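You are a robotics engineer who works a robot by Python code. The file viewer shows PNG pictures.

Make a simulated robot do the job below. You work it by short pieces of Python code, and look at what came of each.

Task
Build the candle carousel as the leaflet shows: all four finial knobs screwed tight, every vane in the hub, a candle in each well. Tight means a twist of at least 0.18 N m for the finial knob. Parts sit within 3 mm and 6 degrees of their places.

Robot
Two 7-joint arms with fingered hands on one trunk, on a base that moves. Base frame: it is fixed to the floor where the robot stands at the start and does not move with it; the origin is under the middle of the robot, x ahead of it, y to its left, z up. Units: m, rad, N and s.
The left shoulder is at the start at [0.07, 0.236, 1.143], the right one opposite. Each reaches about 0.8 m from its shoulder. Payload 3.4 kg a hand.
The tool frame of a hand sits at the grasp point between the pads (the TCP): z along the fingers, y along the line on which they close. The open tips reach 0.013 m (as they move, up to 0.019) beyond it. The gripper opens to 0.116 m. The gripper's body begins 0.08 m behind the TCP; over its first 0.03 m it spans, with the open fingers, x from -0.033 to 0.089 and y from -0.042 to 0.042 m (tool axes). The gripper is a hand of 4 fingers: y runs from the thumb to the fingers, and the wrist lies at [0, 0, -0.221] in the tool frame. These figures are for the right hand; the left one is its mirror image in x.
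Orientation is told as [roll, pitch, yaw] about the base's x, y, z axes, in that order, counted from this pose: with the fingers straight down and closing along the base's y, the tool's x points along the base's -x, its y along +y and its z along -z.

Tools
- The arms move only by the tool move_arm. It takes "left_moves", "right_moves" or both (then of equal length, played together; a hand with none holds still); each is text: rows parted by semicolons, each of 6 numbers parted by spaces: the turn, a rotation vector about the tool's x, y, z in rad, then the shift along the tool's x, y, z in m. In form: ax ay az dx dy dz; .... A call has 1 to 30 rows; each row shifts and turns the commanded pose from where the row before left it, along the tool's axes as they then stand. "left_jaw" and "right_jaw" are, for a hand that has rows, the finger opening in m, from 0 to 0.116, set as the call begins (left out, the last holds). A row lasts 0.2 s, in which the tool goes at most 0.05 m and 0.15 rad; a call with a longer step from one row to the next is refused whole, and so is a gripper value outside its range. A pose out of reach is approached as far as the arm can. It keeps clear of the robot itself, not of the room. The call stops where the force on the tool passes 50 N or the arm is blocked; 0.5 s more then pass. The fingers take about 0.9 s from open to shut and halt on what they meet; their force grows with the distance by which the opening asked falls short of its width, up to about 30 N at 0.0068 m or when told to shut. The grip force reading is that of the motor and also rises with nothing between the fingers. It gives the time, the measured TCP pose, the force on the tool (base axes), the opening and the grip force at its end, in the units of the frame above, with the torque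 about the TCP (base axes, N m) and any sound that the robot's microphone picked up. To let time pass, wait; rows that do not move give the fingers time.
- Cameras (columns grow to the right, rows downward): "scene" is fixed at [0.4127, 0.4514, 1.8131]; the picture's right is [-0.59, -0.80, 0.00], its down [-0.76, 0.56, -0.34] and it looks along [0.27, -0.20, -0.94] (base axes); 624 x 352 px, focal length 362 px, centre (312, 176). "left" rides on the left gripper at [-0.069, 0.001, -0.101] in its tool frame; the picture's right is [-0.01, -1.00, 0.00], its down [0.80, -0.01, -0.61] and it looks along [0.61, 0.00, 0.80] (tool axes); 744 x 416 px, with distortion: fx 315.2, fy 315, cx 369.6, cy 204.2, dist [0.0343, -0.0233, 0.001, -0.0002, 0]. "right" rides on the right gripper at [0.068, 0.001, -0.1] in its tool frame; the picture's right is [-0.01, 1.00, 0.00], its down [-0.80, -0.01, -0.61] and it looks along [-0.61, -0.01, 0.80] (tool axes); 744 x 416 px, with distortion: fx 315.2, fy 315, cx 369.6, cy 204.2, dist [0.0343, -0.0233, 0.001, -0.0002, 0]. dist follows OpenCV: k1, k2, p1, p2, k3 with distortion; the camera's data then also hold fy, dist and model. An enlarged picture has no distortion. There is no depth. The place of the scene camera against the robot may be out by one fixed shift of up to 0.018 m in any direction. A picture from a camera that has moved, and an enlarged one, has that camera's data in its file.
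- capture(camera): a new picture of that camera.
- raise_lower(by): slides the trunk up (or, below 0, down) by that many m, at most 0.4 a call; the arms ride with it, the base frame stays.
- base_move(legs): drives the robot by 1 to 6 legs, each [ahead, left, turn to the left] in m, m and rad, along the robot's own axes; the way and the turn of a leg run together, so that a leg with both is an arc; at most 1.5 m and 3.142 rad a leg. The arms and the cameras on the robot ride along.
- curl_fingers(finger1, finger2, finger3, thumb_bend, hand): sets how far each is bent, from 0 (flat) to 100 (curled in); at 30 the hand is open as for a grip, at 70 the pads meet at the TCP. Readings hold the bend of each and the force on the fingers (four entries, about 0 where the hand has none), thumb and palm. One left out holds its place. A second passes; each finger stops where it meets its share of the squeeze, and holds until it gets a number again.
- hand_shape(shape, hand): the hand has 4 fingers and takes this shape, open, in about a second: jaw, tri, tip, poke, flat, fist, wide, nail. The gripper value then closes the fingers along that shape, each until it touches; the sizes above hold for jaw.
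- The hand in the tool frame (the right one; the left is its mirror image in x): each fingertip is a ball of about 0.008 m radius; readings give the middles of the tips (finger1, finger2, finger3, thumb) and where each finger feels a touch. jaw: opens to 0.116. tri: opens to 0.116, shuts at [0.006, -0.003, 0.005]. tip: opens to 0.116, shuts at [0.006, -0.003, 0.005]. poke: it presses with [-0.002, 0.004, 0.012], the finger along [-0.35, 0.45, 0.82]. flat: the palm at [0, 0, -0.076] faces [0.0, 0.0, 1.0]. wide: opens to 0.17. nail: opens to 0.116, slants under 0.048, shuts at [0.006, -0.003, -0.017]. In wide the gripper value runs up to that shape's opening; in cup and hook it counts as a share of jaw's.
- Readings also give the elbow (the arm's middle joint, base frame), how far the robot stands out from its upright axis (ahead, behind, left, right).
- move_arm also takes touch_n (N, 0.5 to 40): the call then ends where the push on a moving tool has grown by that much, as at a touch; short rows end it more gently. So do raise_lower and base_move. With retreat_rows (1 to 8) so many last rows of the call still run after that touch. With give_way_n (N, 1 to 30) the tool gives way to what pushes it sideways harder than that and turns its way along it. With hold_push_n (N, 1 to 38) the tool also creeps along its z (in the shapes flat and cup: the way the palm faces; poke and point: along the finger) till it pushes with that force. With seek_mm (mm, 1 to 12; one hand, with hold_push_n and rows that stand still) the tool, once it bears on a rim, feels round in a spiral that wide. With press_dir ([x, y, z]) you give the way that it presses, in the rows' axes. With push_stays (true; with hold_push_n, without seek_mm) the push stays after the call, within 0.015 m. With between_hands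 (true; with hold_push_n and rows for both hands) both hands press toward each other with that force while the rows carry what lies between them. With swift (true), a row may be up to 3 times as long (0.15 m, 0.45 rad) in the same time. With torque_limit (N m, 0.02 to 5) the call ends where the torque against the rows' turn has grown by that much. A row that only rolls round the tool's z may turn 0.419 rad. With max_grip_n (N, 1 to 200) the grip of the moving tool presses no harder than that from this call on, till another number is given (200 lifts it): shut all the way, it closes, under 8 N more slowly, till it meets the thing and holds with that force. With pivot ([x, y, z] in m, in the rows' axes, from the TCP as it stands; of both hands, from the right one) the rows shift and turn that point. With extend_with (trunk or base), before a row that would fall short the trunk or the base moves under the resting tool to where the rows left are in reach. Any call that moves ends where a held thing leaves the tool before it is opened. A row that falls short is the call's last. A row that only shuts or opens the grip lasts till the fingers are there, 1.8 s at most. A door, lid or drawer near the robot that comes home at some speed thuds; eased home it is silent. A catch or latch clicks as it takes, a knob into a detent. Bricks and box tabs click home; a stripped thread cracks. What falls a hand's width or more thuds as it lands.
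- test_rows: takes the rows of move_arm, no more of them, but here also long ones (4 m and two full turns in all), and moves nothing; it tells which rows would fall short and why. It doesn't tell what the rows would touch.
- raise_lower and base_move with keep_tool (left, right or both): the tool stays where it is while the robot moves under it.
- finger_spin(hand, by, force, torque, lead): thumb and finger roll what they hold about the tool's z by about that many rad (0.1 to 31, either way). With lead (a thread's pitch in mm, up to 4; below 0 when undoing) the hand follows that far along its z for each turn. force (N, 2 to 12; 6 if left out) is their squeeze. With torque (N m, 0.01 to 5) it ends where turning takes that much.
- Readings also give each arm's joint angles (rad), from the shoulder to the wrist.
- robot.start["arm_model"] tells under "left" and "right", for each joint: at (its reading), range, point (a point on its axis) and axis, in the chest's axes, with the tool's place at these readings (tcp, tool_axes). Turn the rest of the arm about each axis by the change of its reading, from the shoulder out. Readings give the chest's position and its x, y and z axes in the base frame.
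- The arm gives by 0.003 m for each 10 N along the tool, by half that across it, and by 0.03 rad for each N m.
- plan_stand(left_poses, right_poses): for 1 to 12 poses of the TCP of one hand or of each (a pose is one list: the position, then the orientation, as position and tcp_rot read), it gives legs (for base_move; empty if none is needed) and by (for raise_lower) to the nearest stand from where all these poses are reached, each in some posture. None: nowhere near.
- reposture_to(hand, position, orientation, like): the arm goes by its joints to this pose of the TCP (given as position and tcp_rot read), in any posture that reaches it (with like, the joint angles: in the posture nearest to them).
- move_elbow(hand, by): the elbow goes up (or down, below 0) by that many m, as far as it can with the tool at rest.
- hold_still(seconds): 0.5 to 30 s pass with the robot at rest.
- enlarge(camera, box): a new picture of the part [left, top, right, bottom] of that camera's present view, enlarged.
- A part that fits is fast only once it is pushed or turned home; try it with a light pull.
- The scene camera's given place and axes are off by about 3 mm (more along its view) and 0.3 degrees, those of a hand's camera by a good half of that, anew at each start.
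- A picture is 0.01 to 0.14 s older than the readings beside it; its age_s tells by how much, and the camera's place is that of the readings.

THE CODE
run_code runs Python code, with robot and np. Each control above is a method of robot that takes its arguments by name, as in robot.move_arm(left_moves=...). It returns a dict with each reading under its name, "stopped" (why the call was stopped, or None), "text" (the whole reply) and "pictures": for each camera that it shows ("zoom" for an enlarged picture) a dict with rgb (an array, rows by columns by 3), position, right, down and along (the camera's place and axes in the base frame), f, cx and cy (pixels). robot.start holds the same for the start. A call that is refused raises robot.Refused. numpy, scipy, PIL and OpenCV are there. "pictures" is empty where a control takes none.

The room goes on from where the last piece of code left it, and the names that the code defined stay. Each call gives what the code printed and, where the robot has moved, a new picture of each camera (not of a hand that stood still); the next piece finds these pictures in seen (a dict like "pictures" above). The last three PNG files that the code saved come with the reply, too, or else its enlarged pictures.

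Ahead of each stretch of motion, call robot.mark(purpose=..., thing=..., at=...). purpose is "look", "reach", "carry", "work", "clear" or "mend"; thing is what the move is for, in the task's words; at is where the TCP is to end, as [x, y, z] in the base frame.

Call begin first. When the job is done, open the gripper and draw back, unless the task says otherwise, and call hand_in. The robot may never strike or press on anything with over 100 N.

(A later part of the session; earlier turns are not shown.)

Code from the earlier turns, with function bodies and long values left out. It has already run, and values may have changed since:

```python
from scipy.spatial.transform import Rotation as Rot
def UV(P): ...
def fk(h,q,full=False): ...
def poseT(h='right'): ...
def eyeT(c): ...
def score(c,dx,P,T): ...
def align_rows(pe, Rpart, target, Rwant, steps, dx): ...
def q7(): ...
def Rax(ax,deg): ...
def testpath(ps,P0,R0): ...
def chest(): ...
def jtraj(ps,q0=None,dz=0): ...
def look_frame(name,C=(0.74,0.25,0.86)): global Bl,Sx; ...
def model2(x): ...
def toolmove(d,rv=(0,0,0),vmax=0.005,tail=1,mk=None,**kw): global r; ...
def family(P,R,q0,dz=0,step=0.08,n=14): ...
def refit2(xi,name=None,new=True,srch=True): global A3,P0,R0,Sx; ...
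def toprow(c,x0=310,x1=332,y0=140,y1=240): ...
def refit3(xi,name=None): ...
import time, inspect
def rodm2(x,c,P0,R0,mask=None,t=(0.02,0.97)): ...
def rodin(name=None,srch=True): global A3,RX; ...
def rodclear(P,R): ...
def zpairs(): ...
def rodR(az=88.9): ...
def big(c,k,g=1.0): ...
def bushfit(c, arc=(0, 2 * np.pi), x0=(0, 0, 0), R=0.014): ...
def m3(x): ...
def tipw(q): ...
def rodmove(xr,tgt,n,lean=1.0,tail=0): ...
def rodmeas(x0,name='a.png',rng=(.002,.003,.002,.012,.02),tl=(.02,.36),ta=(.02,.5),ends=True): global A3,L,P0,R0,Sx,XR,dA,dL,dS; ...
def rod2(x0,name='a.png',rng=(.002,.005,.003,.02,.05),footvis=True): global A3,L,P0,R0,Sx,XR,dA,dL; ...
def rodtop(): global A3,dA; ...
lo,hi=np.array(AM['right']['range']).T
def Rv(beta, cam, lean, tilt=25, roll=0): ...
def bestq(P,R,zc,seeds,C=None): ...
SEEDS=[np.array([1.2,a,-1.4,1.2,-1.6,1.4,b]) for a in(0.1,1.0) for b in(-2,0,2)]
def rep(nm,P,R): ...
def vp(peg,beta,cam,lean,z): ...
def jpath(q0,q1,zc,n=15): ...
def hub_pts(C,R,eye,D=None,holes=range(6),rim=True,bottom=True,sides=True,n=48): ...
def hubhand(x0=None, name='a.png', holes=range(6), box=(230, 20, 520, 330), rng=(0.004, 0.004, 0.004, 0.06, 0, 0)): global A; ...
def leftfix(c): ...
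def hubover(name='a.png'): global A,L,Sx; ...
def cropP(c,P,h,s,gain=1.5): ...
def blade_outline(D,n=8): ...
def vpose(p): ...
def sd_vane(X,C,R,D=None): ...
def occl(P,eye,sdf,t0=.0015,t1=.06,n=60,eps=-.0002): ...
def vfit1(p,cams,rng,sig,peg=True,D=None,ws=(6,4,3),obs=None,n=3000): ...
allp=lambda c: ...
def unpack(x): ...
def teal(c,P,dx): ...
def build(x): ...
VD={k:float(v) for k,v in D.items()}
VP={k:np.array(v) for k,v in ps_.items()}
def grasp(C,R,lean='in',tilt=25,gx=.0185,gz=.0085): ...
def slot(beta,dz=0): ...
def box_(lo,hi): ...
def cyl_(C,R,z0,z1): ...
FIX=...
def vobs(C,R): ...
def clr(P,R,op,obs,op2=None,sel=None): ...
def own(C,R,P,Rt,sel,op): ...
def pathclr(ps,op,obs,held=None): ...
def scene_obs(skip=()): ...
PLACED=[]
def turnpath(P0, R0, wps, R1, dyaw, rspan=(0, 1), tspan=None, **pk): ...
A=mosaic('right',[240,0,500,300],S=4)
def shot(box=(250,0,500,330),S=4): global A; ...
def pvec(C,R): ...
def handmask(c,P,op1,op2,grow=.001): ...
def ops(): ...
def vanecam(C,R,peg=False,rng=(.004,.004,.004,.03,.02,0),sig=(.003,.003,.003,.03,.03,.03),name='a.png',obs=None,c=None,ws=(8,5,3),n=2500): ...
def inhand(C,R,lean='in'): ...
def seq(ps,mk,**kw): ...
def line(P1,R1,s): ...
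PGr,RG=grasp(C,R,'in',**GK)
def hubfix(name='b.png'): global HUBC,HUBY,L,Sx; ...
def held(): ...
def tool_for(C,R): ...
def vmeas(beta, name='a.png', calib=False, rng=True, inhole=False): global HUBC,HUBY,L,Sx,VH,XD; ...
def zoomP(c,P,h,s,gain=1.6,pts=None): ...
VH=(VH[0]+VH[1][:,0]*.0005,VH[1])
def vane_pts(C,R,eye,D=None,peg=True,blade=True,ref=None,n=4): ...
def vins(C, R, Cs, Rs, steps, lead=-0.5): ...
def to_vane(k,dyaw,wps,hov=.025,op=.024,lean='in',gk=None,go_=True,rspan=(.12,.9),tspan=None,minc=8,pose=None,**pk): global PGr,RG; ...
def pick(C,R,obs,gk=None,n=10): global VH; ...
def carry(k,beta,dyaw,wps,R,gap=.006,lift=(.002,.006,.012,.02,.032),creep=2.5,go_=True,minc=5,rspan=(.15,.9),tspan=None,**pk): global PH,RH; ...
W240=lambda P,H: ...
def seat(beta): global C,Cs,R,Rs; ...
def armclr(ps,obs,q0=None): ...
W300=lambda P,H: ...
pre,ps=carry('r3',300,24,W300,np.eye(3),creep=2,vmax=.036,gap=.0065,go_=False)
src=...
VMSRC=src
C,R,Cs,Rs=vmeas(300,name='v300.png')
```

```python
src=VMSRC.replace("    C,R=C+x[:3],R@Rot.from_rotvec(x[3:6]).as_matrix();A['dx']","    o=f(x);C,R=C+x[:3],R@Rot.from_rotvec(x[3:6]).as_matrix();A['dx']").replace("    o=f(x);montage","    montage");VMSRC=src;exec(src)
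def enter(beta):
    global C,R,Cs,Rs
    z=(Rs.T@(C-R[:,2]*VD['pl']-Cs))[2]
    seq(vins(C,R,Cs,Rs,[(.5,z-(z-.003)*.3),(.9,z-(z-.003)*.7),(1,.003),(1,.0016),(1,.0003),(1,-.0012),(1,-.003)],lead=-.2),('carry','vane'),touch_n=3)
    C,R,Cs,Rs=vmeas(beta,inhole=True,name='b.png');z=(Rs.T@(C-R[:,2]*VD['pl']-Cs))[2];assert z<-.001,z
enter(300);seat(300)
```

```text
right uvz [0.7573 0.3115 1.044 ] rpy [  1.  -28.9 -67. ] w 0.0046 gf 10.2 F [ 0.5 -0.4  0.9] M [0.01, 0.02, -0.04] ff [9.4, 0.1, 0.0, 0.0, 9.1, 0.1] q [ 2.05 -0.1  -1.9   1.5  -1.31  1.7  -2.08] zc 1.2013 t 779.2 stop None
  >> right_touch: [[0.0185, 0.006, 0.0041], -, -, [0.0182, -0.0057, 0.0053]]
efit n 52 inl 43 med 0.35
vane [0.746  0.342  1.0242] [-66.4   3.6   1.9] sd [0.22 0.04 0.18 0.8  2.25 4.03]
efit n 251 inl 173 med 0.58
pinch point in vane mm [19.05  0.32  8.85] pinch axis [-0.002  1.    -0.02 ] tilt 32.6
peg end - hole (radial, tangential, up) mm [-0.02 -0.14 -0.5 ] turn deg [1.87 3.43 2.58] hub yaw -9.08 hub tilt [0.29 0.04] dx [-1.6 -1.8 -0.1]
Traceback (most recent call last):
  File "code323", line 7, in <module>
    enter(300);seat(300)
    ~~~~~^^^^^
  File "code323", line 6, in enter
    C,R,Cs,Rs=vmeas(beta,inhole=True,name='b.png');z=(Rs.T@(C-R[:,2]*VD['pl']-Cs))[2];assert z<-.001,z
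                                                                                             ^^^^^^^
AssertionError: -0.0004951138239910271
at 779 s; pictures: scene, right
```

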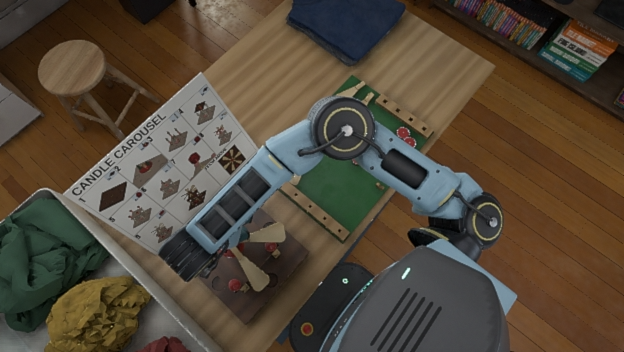

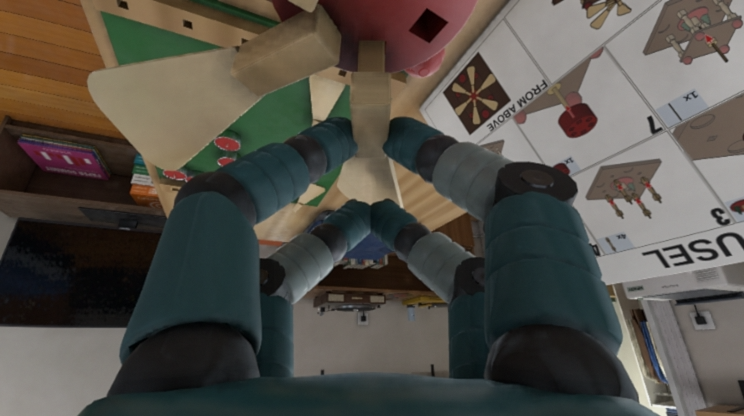

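View /workdir/runs/start0/b.png

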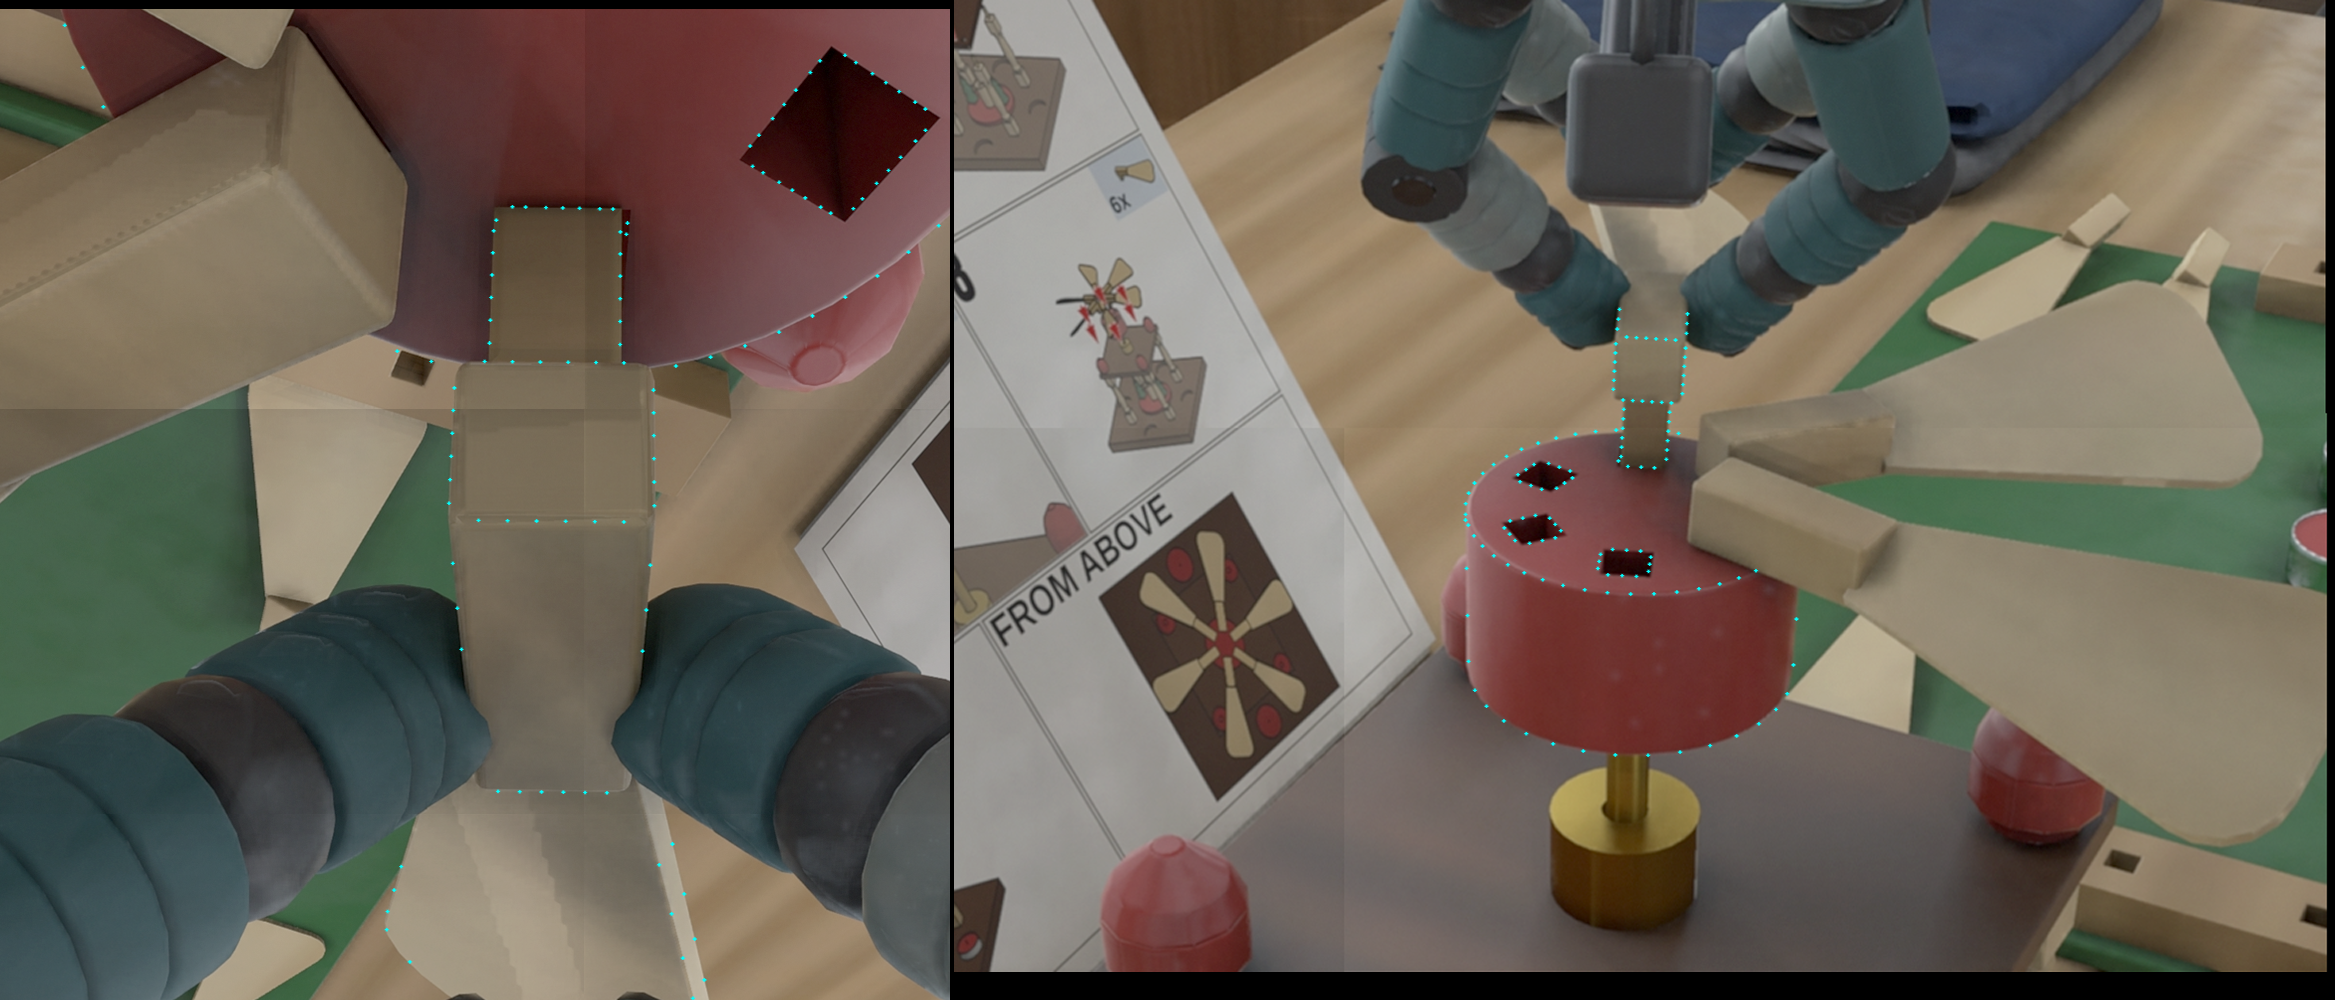

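```python
seq(vins(C,R,Cs,Rs,[(.4,-.0003),(.8,-.0003),(1,-.0005),(1,-.0013),(1,-.0025),(1,-.004)],lead=0),('work','vane'),touch_n=3)
C,R,Cs,Rs=vmeas(300,inhole=True,name='b.png')
```

```text
right uvz [0.7577 0.3135 1.0424] rpy [ -1.2 -32.  -68.4] w 0.0045 gf 9.5 F [ 1.2 -1.8  2.4] M [0.03, 0.01, -0.02] ff [9.4, 0.0, 0.1, 0.0, 9.1, 0.1] q [ 2.03 -0.17 -1.92  1.41 -1.29  1.76 -2.08] zc 1.2013 t 780.8 stop None
  >> right_touch: [[0.0187, 0.0059, 0.0037], -, -, [0.0177, -0.0061, 0.0049]]
efit n 33 inl 19 med 0.65
vane [0.7442 0.3433 1.0227] [-68.4   3.1  -0.1] sd [0.35 0.07 0.26 2.09 3.97 8.86]
efit n 229 inl 125 med 0.81
pinch point in vane mm [20.68 -0.04  6.76] pinch axis [ 0.012  0.999 -0.032] tilt 35.9
peg end - hole (radial, tangential, up) mm [-0.25 -0.05 -0.97] turn deg [0.6  3.95 1.83] hub yaw -10.26 hub tilt [-0.12  0.05] dx [ 0.5 -3.7  0.4]
at 781 s; pictures: scene, right
```

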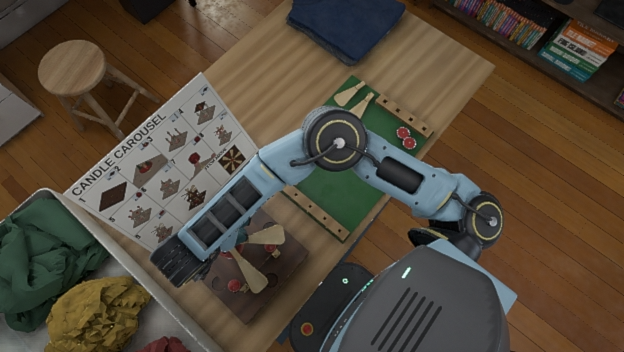

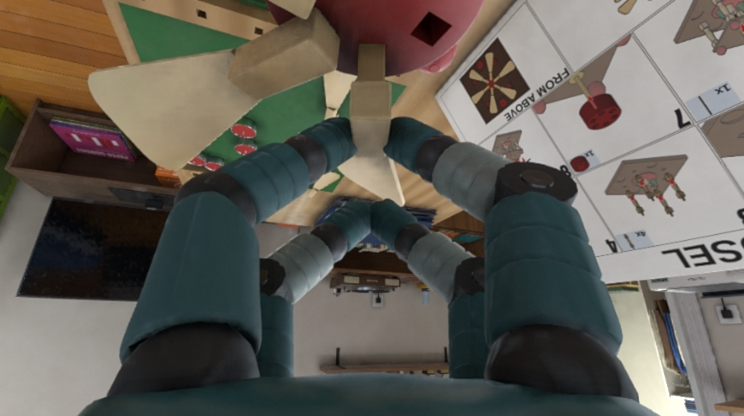

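View /workdir/runs/start0/b.png

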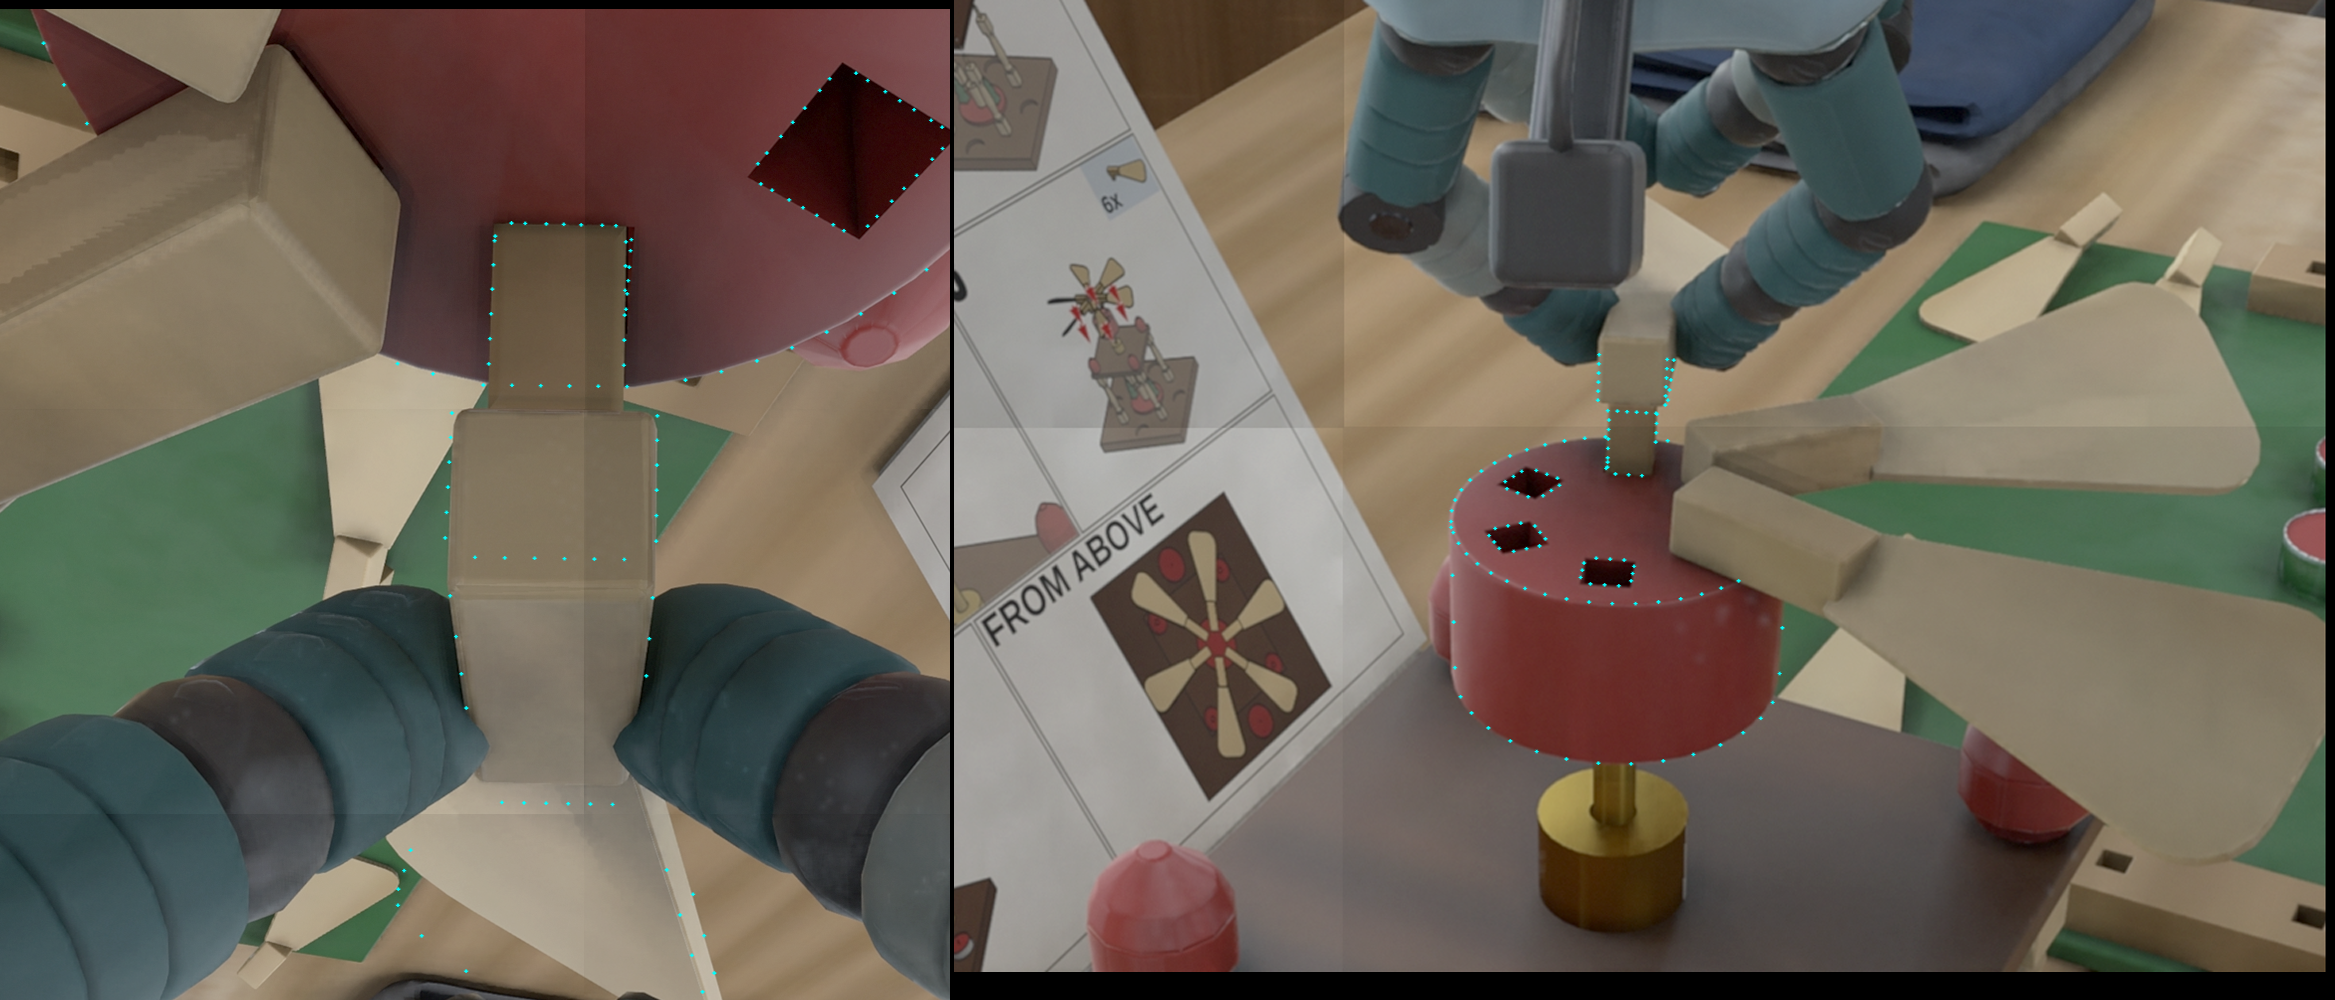

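```python
def repitch(deg):
    global VH
    G=np.array([.019,.0011,.0045]);Q_=Rax(VH[1][:,1],deg);VH=(G+Q_@(VH[0]-G),Q_@VH[1])
P0,R0=poseT();shot()
best=None
for dg in(0,3,6,9,12):
    G=np.array([.019,.0011,.0045]);Q_=Rax(VH[1][:,1],dg);v=(G+Q_@(VH[0]-G),Q_@VH[1])
    C_,R_=vanecam(P0+R0@v[0],R0@v[1],peg=False,rng=(.003,.001,.003,.02,.04,.02),name=None,n=2500);P,T=vane_pts(C_,R_,eyeT(A),peg=False,n=6);m=~occl(P,eyeT(A),vobs(C_,R_))&~handmask(A,P,*ops());s=score(A,None,P[m],T[m]);print(dg,s)
    if best is None or s>best[0]: best=(s,C_,R_)
C_,R_=vanecam(best[1],best[2],rng=None);VH=inhand(C_,R_)
C,R,Cs,Rs=vmeas(300,inhole=True,name='b.png',rng=False)
```

```text
efit n 53 inl 34 med 0.51
vane [0.7444 0.3429 1.0236] [-68.4   5.3   0.1] sd [0.41 0.08 0.24 1.22 2.32 6.79]
0 2.6083850291081343
efit n 53 inl 42 med 0.45
vane [0.7439 0.344  1.0237] [-69.5   9.3   0.1] sd [0.4  0.05 0.21 1.38 1.96 5.32]
3 3.025354509796354
efit n 55 inl 43 med 0.43
vane [0.7439 0.344  1.0237] [-69.5   9.3   0. ] sd [0.4  0.05 0.2  1.36 1.92 5.24]
6 2.9993139932362762
efit n 55 inl 47 med 0.39
vane [0.744  0.3437 1.0242] [-69.5   9.6   0. ] sd [0.36 0.06 0.18 1.6  2.06 5.84]
9 2.9475226162243815
efit n 40 inl 27 med 0.59
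vane [0.7439 0.3443 1.0242] [-69.2  14.1   0.6] sd [0.37 0.06 0.17 2.19 2.37 7.97]
12 2.1871987677333524
efit n 55 inl 43 med 0.44
vane [0.7439 0.344  1.0237] [-69.5   9.3   0.1] sd [0.39 0.05 0.2  1.38 1.93 5.3 ]
pinch point in vane mm [19.59  0.36  8.44] pinch axis [-0.005  1.    -0.025] tilt 41.4
efit n 55 inl 41 med 0.39
vane [0.7439 0.3441 1.0238] [-69.5   9.4   0.1] sd [0.31 0.04 0.16 1.11 1.61 4.33]
efit n 232 inl 158 med 0.59
pinch point in vane mm [19.7   0.37  8.39] pinch axis [-0.005  1.    -0.027] tilt 41.4
peg end - hole (radial, tangential, up) mm [-1.23 -0.28 -0.37] turn deg [-0.01  9.39  0.57] hub yaw -10.12 hub tilt [-0.01 -0.12] dx [ 0.4 -3.7  0.6]
at 781 s; pictures: a.png
```

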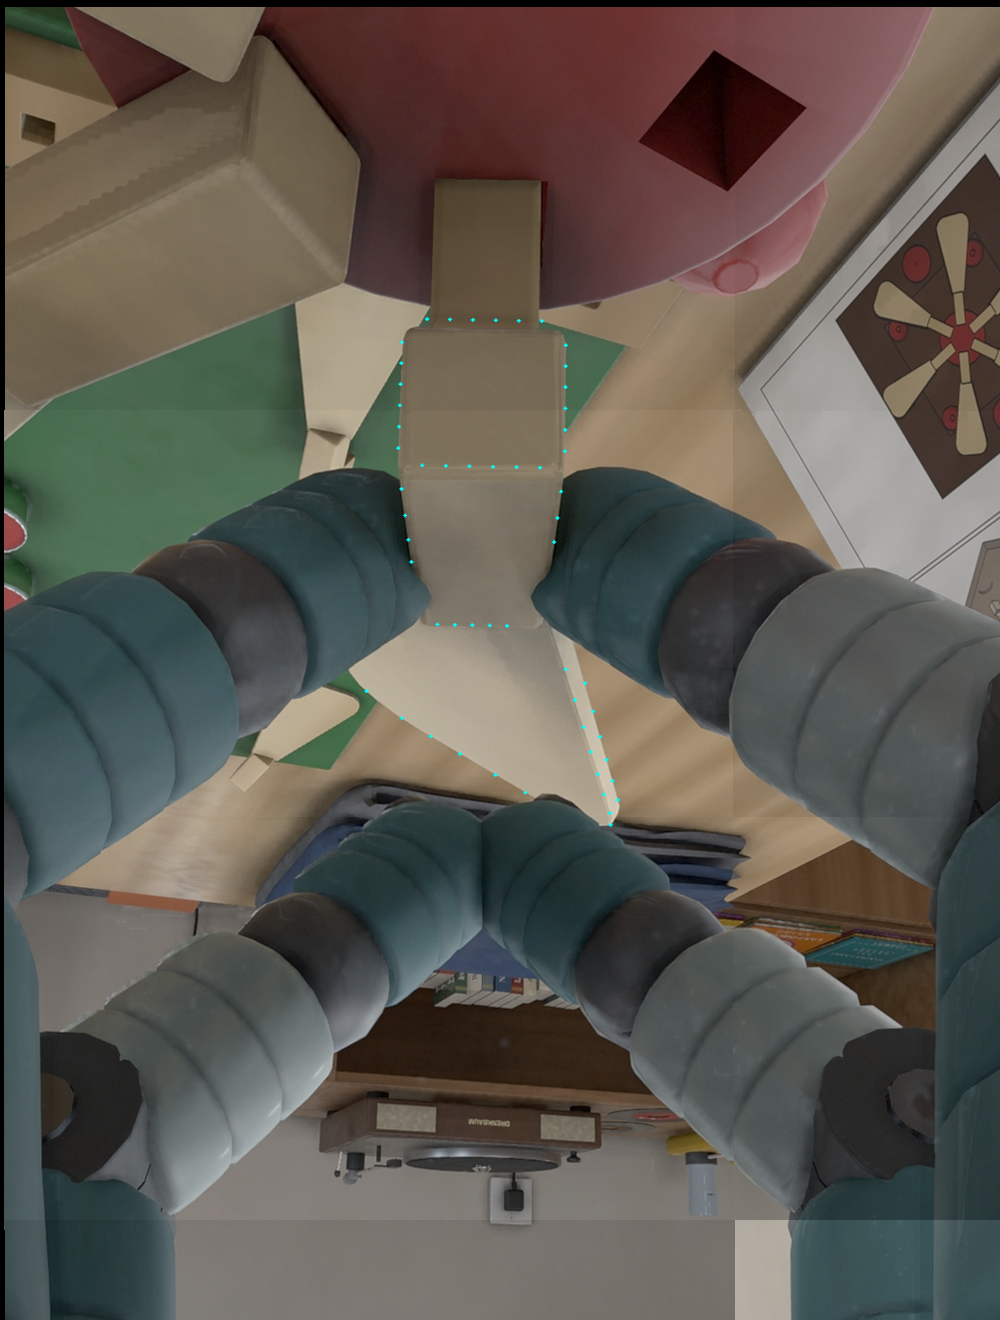

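```python
P0,R0=poseT()
ps=[(P0+[0,0,z]+Rs[:,0]*x,R0) for z,x in((.002,.0008),(.0045,.0015))]
pe=C-R[:,2]*VD['pl']+Rs[:,0]*.0015+[0,0,.0045]
_,_,p2=align_rows(C-R[:,2]*VD['pl'],R,Cs,Rs,[(1,.004)],A['dx']);Pe,Re=p2[0];Pe=Pe+Rs[:,0]*.0022
w=Rot.from_matrix(R0.T@Re).as_rotvec();off=R0.T@(C-A['dx'][:3]-R[:,2]*VD['pl']-P0);e0=ps[-1][0]+R0@off;e1=Pe+Re@off
for k in(.15,.45,.78,1):
    Rk=R0@Rot.from_rotvec(w*k).as_matrix();ps.append((e0+(e1-e0)*k-Rk@off,Rk))
deep=[(Pe-[0,0,.017],Re)]
print(testpath(ps+deep,P0,R0));print(jtraj(ps+deep).round(2));print(clr(*deep[0],.006,scene_obs(),0,1),clr(*deep[0],.022,scene_obs()),bestq(*deep[0],1.2,SEEDS))
```

```text
every row is in reach
right fingertips at the last pose, as now bent (base frame): [[0.668, 0.493, 1.019], [0.679, 0.466, 1.044], [0.669, 0.46, 1.044], [0.649, 0.479, 1.019]]
[[ 2.03 -0.17 -1.92  1.4  -1.29  1.76 -2.09  0.  ]
 [ 2.03 -0.17 -1.92  1.41 -1.29  1.77 -2.1   0.  ]
 [ 2.03 -0.19 -1.92  1.39 -1.29  1.78 -2.09  0.  ]
 [ 2.04 -0.23 -1.94  1.36 -1.29  1.81 -2.1   0.  ]
 [ 2.04 -0.27 -1.96  1.32 -1.29  1.85 -2.1   0.  ]
 [ 2.04 -0.3  -1.97  1.3  -1.3   1.87 -2.1   0.  ]
 [ 2.01 -0.31 -1.99  1.3  -1.31  1.84 -2.08  0.  ]]
{'v240': 2.1, 'hub': 4.1, 'v180': 19.3, 'knob1': 59.1} {'v240': 0.2, 'hub': 6.1, 'v180': 22.0, 'knob1': 57.6} (np.float64(0.10234269452546157), array([ 1.9744, -0.2991, -1.9566,  1.3006, -1.3533,  1.8779, -2.0743]))
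at 781 s; pictures: scene
```

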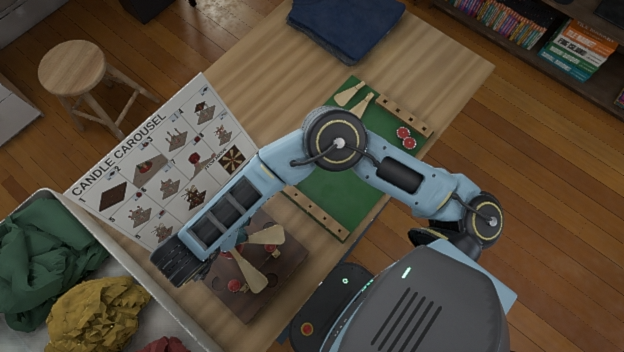

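```python
seq(ps,('mend','vane'),max_grip_n=16,right_jaw=0)
C,R,Cs,Rs=vmeas(300,name='v300b.png')
```

```text
right uvz [0.7561 0.3132 1.0511] rpy [ -1.4 -41.5 -68.8] w 0.005 gf 15.9 F [-0.5  0.3  0.1] M [-0.02, 0.0, 0.01] ff [15.8, 0.0, 0.0, 0.1, 15.8, 0.0] q [ 2.04 -0.3  -1.96  1.32 -1.3   1.87 -2.08] zc 1.2013 t 782.4 stop None
  >> right_touch: [[0.0188, 0.0064, 0.0036], -, -, [0.0182, -0.0055, 0.0038]]
efit n 68 inl 52 med 0.38
vane [0.746  0.3416 1.027 ] [-70.   -3.6  -0.8] sd [0.15 0.02 0.11 1.12 2.21 3.01]
efit n 190 inl 124 med 0.6
pinch point in vane mm [19.1   0.08  8.45] pinch axis [-0.004  1.    -0.005] tilt 37.9
peg end - hole (radial, tangential, up) mm [0.85 0.33 2.06] turn deg [-0.53 -3.47  0.27] hub yaw -10.31 hub tilt [-0.19  0.21] dx [-1.3 -0.3 -0.1]
at 782 s; pictures: scene, right
```

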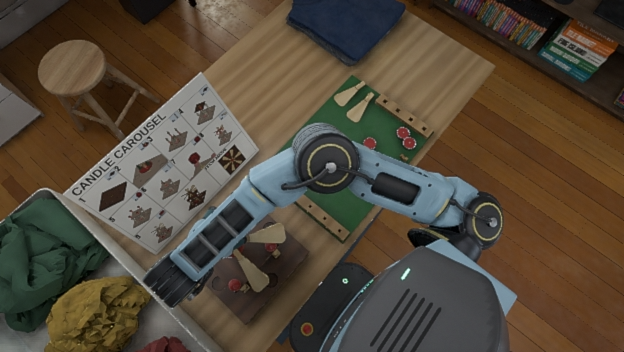

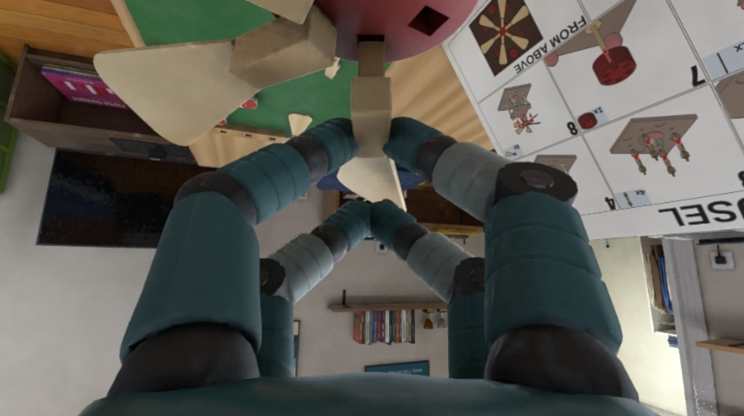

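View /workdir/runs/start0/v300b.png

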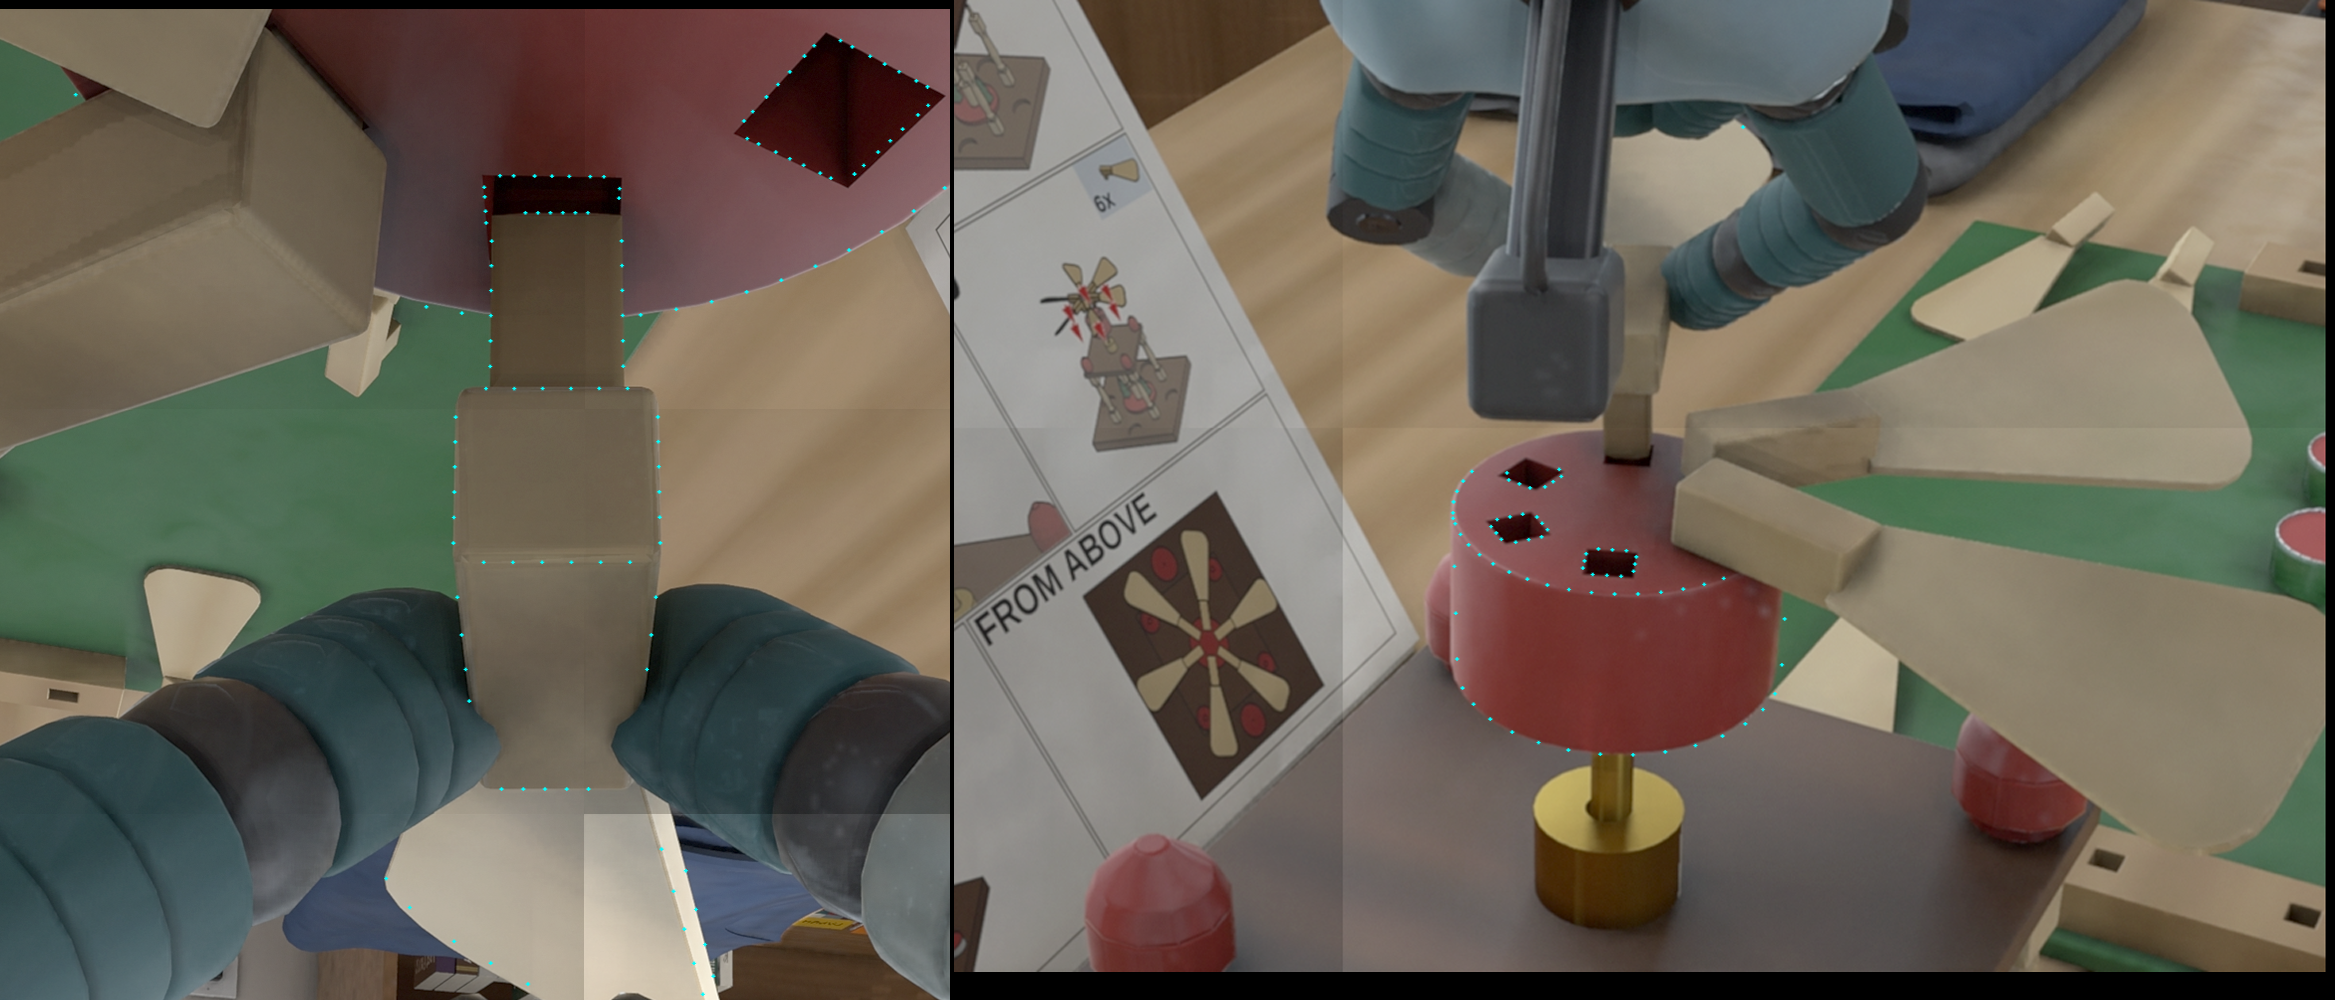

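```python
def vins2(C,R,Cs,Rs,steps,off=(.0004,0),lead=-.7):
    return vins(C,R,Cs+Rs@[off[0],off[1],0],Rs,steps,lead)
seq(vins2(C,R,Cs,Rs,[(.7,.0017),(1,.001),(1,0),(1,-.0013),(1,-.0028),(1,-.0042)],off=(.0006,0),lead=-2),('work','vane'),touch_n=3)
C,R,Cs,Rs=vmeas(300,inhole=True,name='b.png')
```

```text
right uvz [0.7561 0.3146 1.0449] rpy [ -0.5 -40.4 -69.5] w 0.005 gf 16.2 F [ 0.  -0.3 -0.6] M [0.0, -0.03, 0.01] ff [15.8, 0.0, 0.0, 0.1, 15.6, 0.1] q [ 2.06 -0.29 -1.98  1.34 -1.28  1.83 -2.07] zc 1.1993 t 784.0 stop None
  >> right_touch: [[0.0186, 0.0063, 0.0035], -, -, [0.0178, -0.0057, 0.0037]]
efit n 53 inl 43 med 0.32
vane [0.746  0.3418 1.0218] [-69.8  -2.9  -1.1] sd [0.26 0.04 0.17 0.97 1.99 4.31]
efit n 170 inl 115 med 0.53
pinch point in vane mm [18.45  0.11  8.84] pinch axis [-0.001  1.     0.004] tilt 37.3
peg end - hole (radial, tangential, up) mm [ 1.14 -0.06 -4.72] turn deg [-0.91 -2.91 -0.59] hub yaw -9.2 hub tilt [-0.06 -0.07] dx [-1.1 -0.9 -1.6]
at 784 s; pictures: scene, right
```

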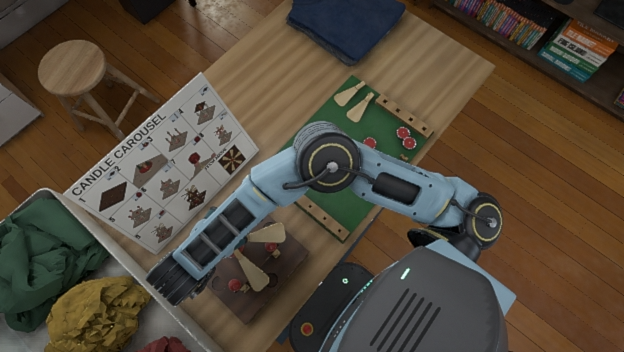

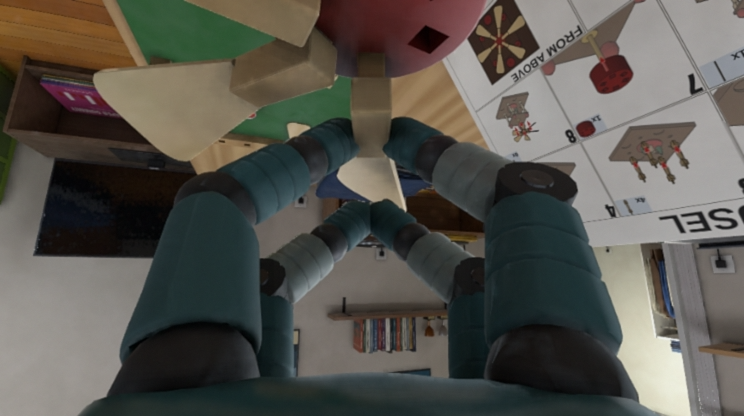

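```python
C=C+Rs@[-.0008,0,.0005]
z=(Rs.T@(C-R[:,2]*VD['pl']-Cs))[2];zs=z+(-.0132-z)*np.array([.15,.45,.72,.9,1])
seq(vins2(C,R,Cs,Rs,[(min(1,.45*(i+1)),a) for i,a in enumerate(zs)],off=(.0001,0),lead=-.8),('work','vane'),touch_n=3)
C,R,Cs,Rs=vmeas(300,inhole=True,name='v300c.png')
```

```text
right uvz [0.7553 0.3119 1.0362] rpy [  0.4 -38.  -69.5] w 0.005 gf 16.3 F [-0.5  0.2  0.7] M [0.02, 0.0, 0.01] ff [15.8, 0.1, 0.1, 0.1, 15.8, 0.0] q [ 2.05 -0.25 -1.98  1.39 -1.3   1.78 -2.05] zc 1.1993 t 785.2 stop None
  >> right_touch: [[0.0194, 0.0065, 0.0045], -, -, [0.0179, -0.0066, 0.0035]]
efit n 54 inl 42 med 0.47
vane [0.746  0.3424 1.0129] [-69.6  -0.4   0.3] sd [0.29 0.05 0.19 1.24 2.18 4.91]
efit n 172 inl 109 med 0.53
pinch point in vane mm [19.38  0.03  8.22] pinch axis [-0.005  1.    -0.001] tilt 37.7
peg end - hole (radial, tangential, up) mm [  0.31   0.1  -12.74] turn deg [ 0.14 -0.69 -0.29] hub yaw -9.25 hub tilt [ 0.32 -0.05] dx [-1.3 -1.2 -0.8]
at 785 s; pictures: scene, right
```

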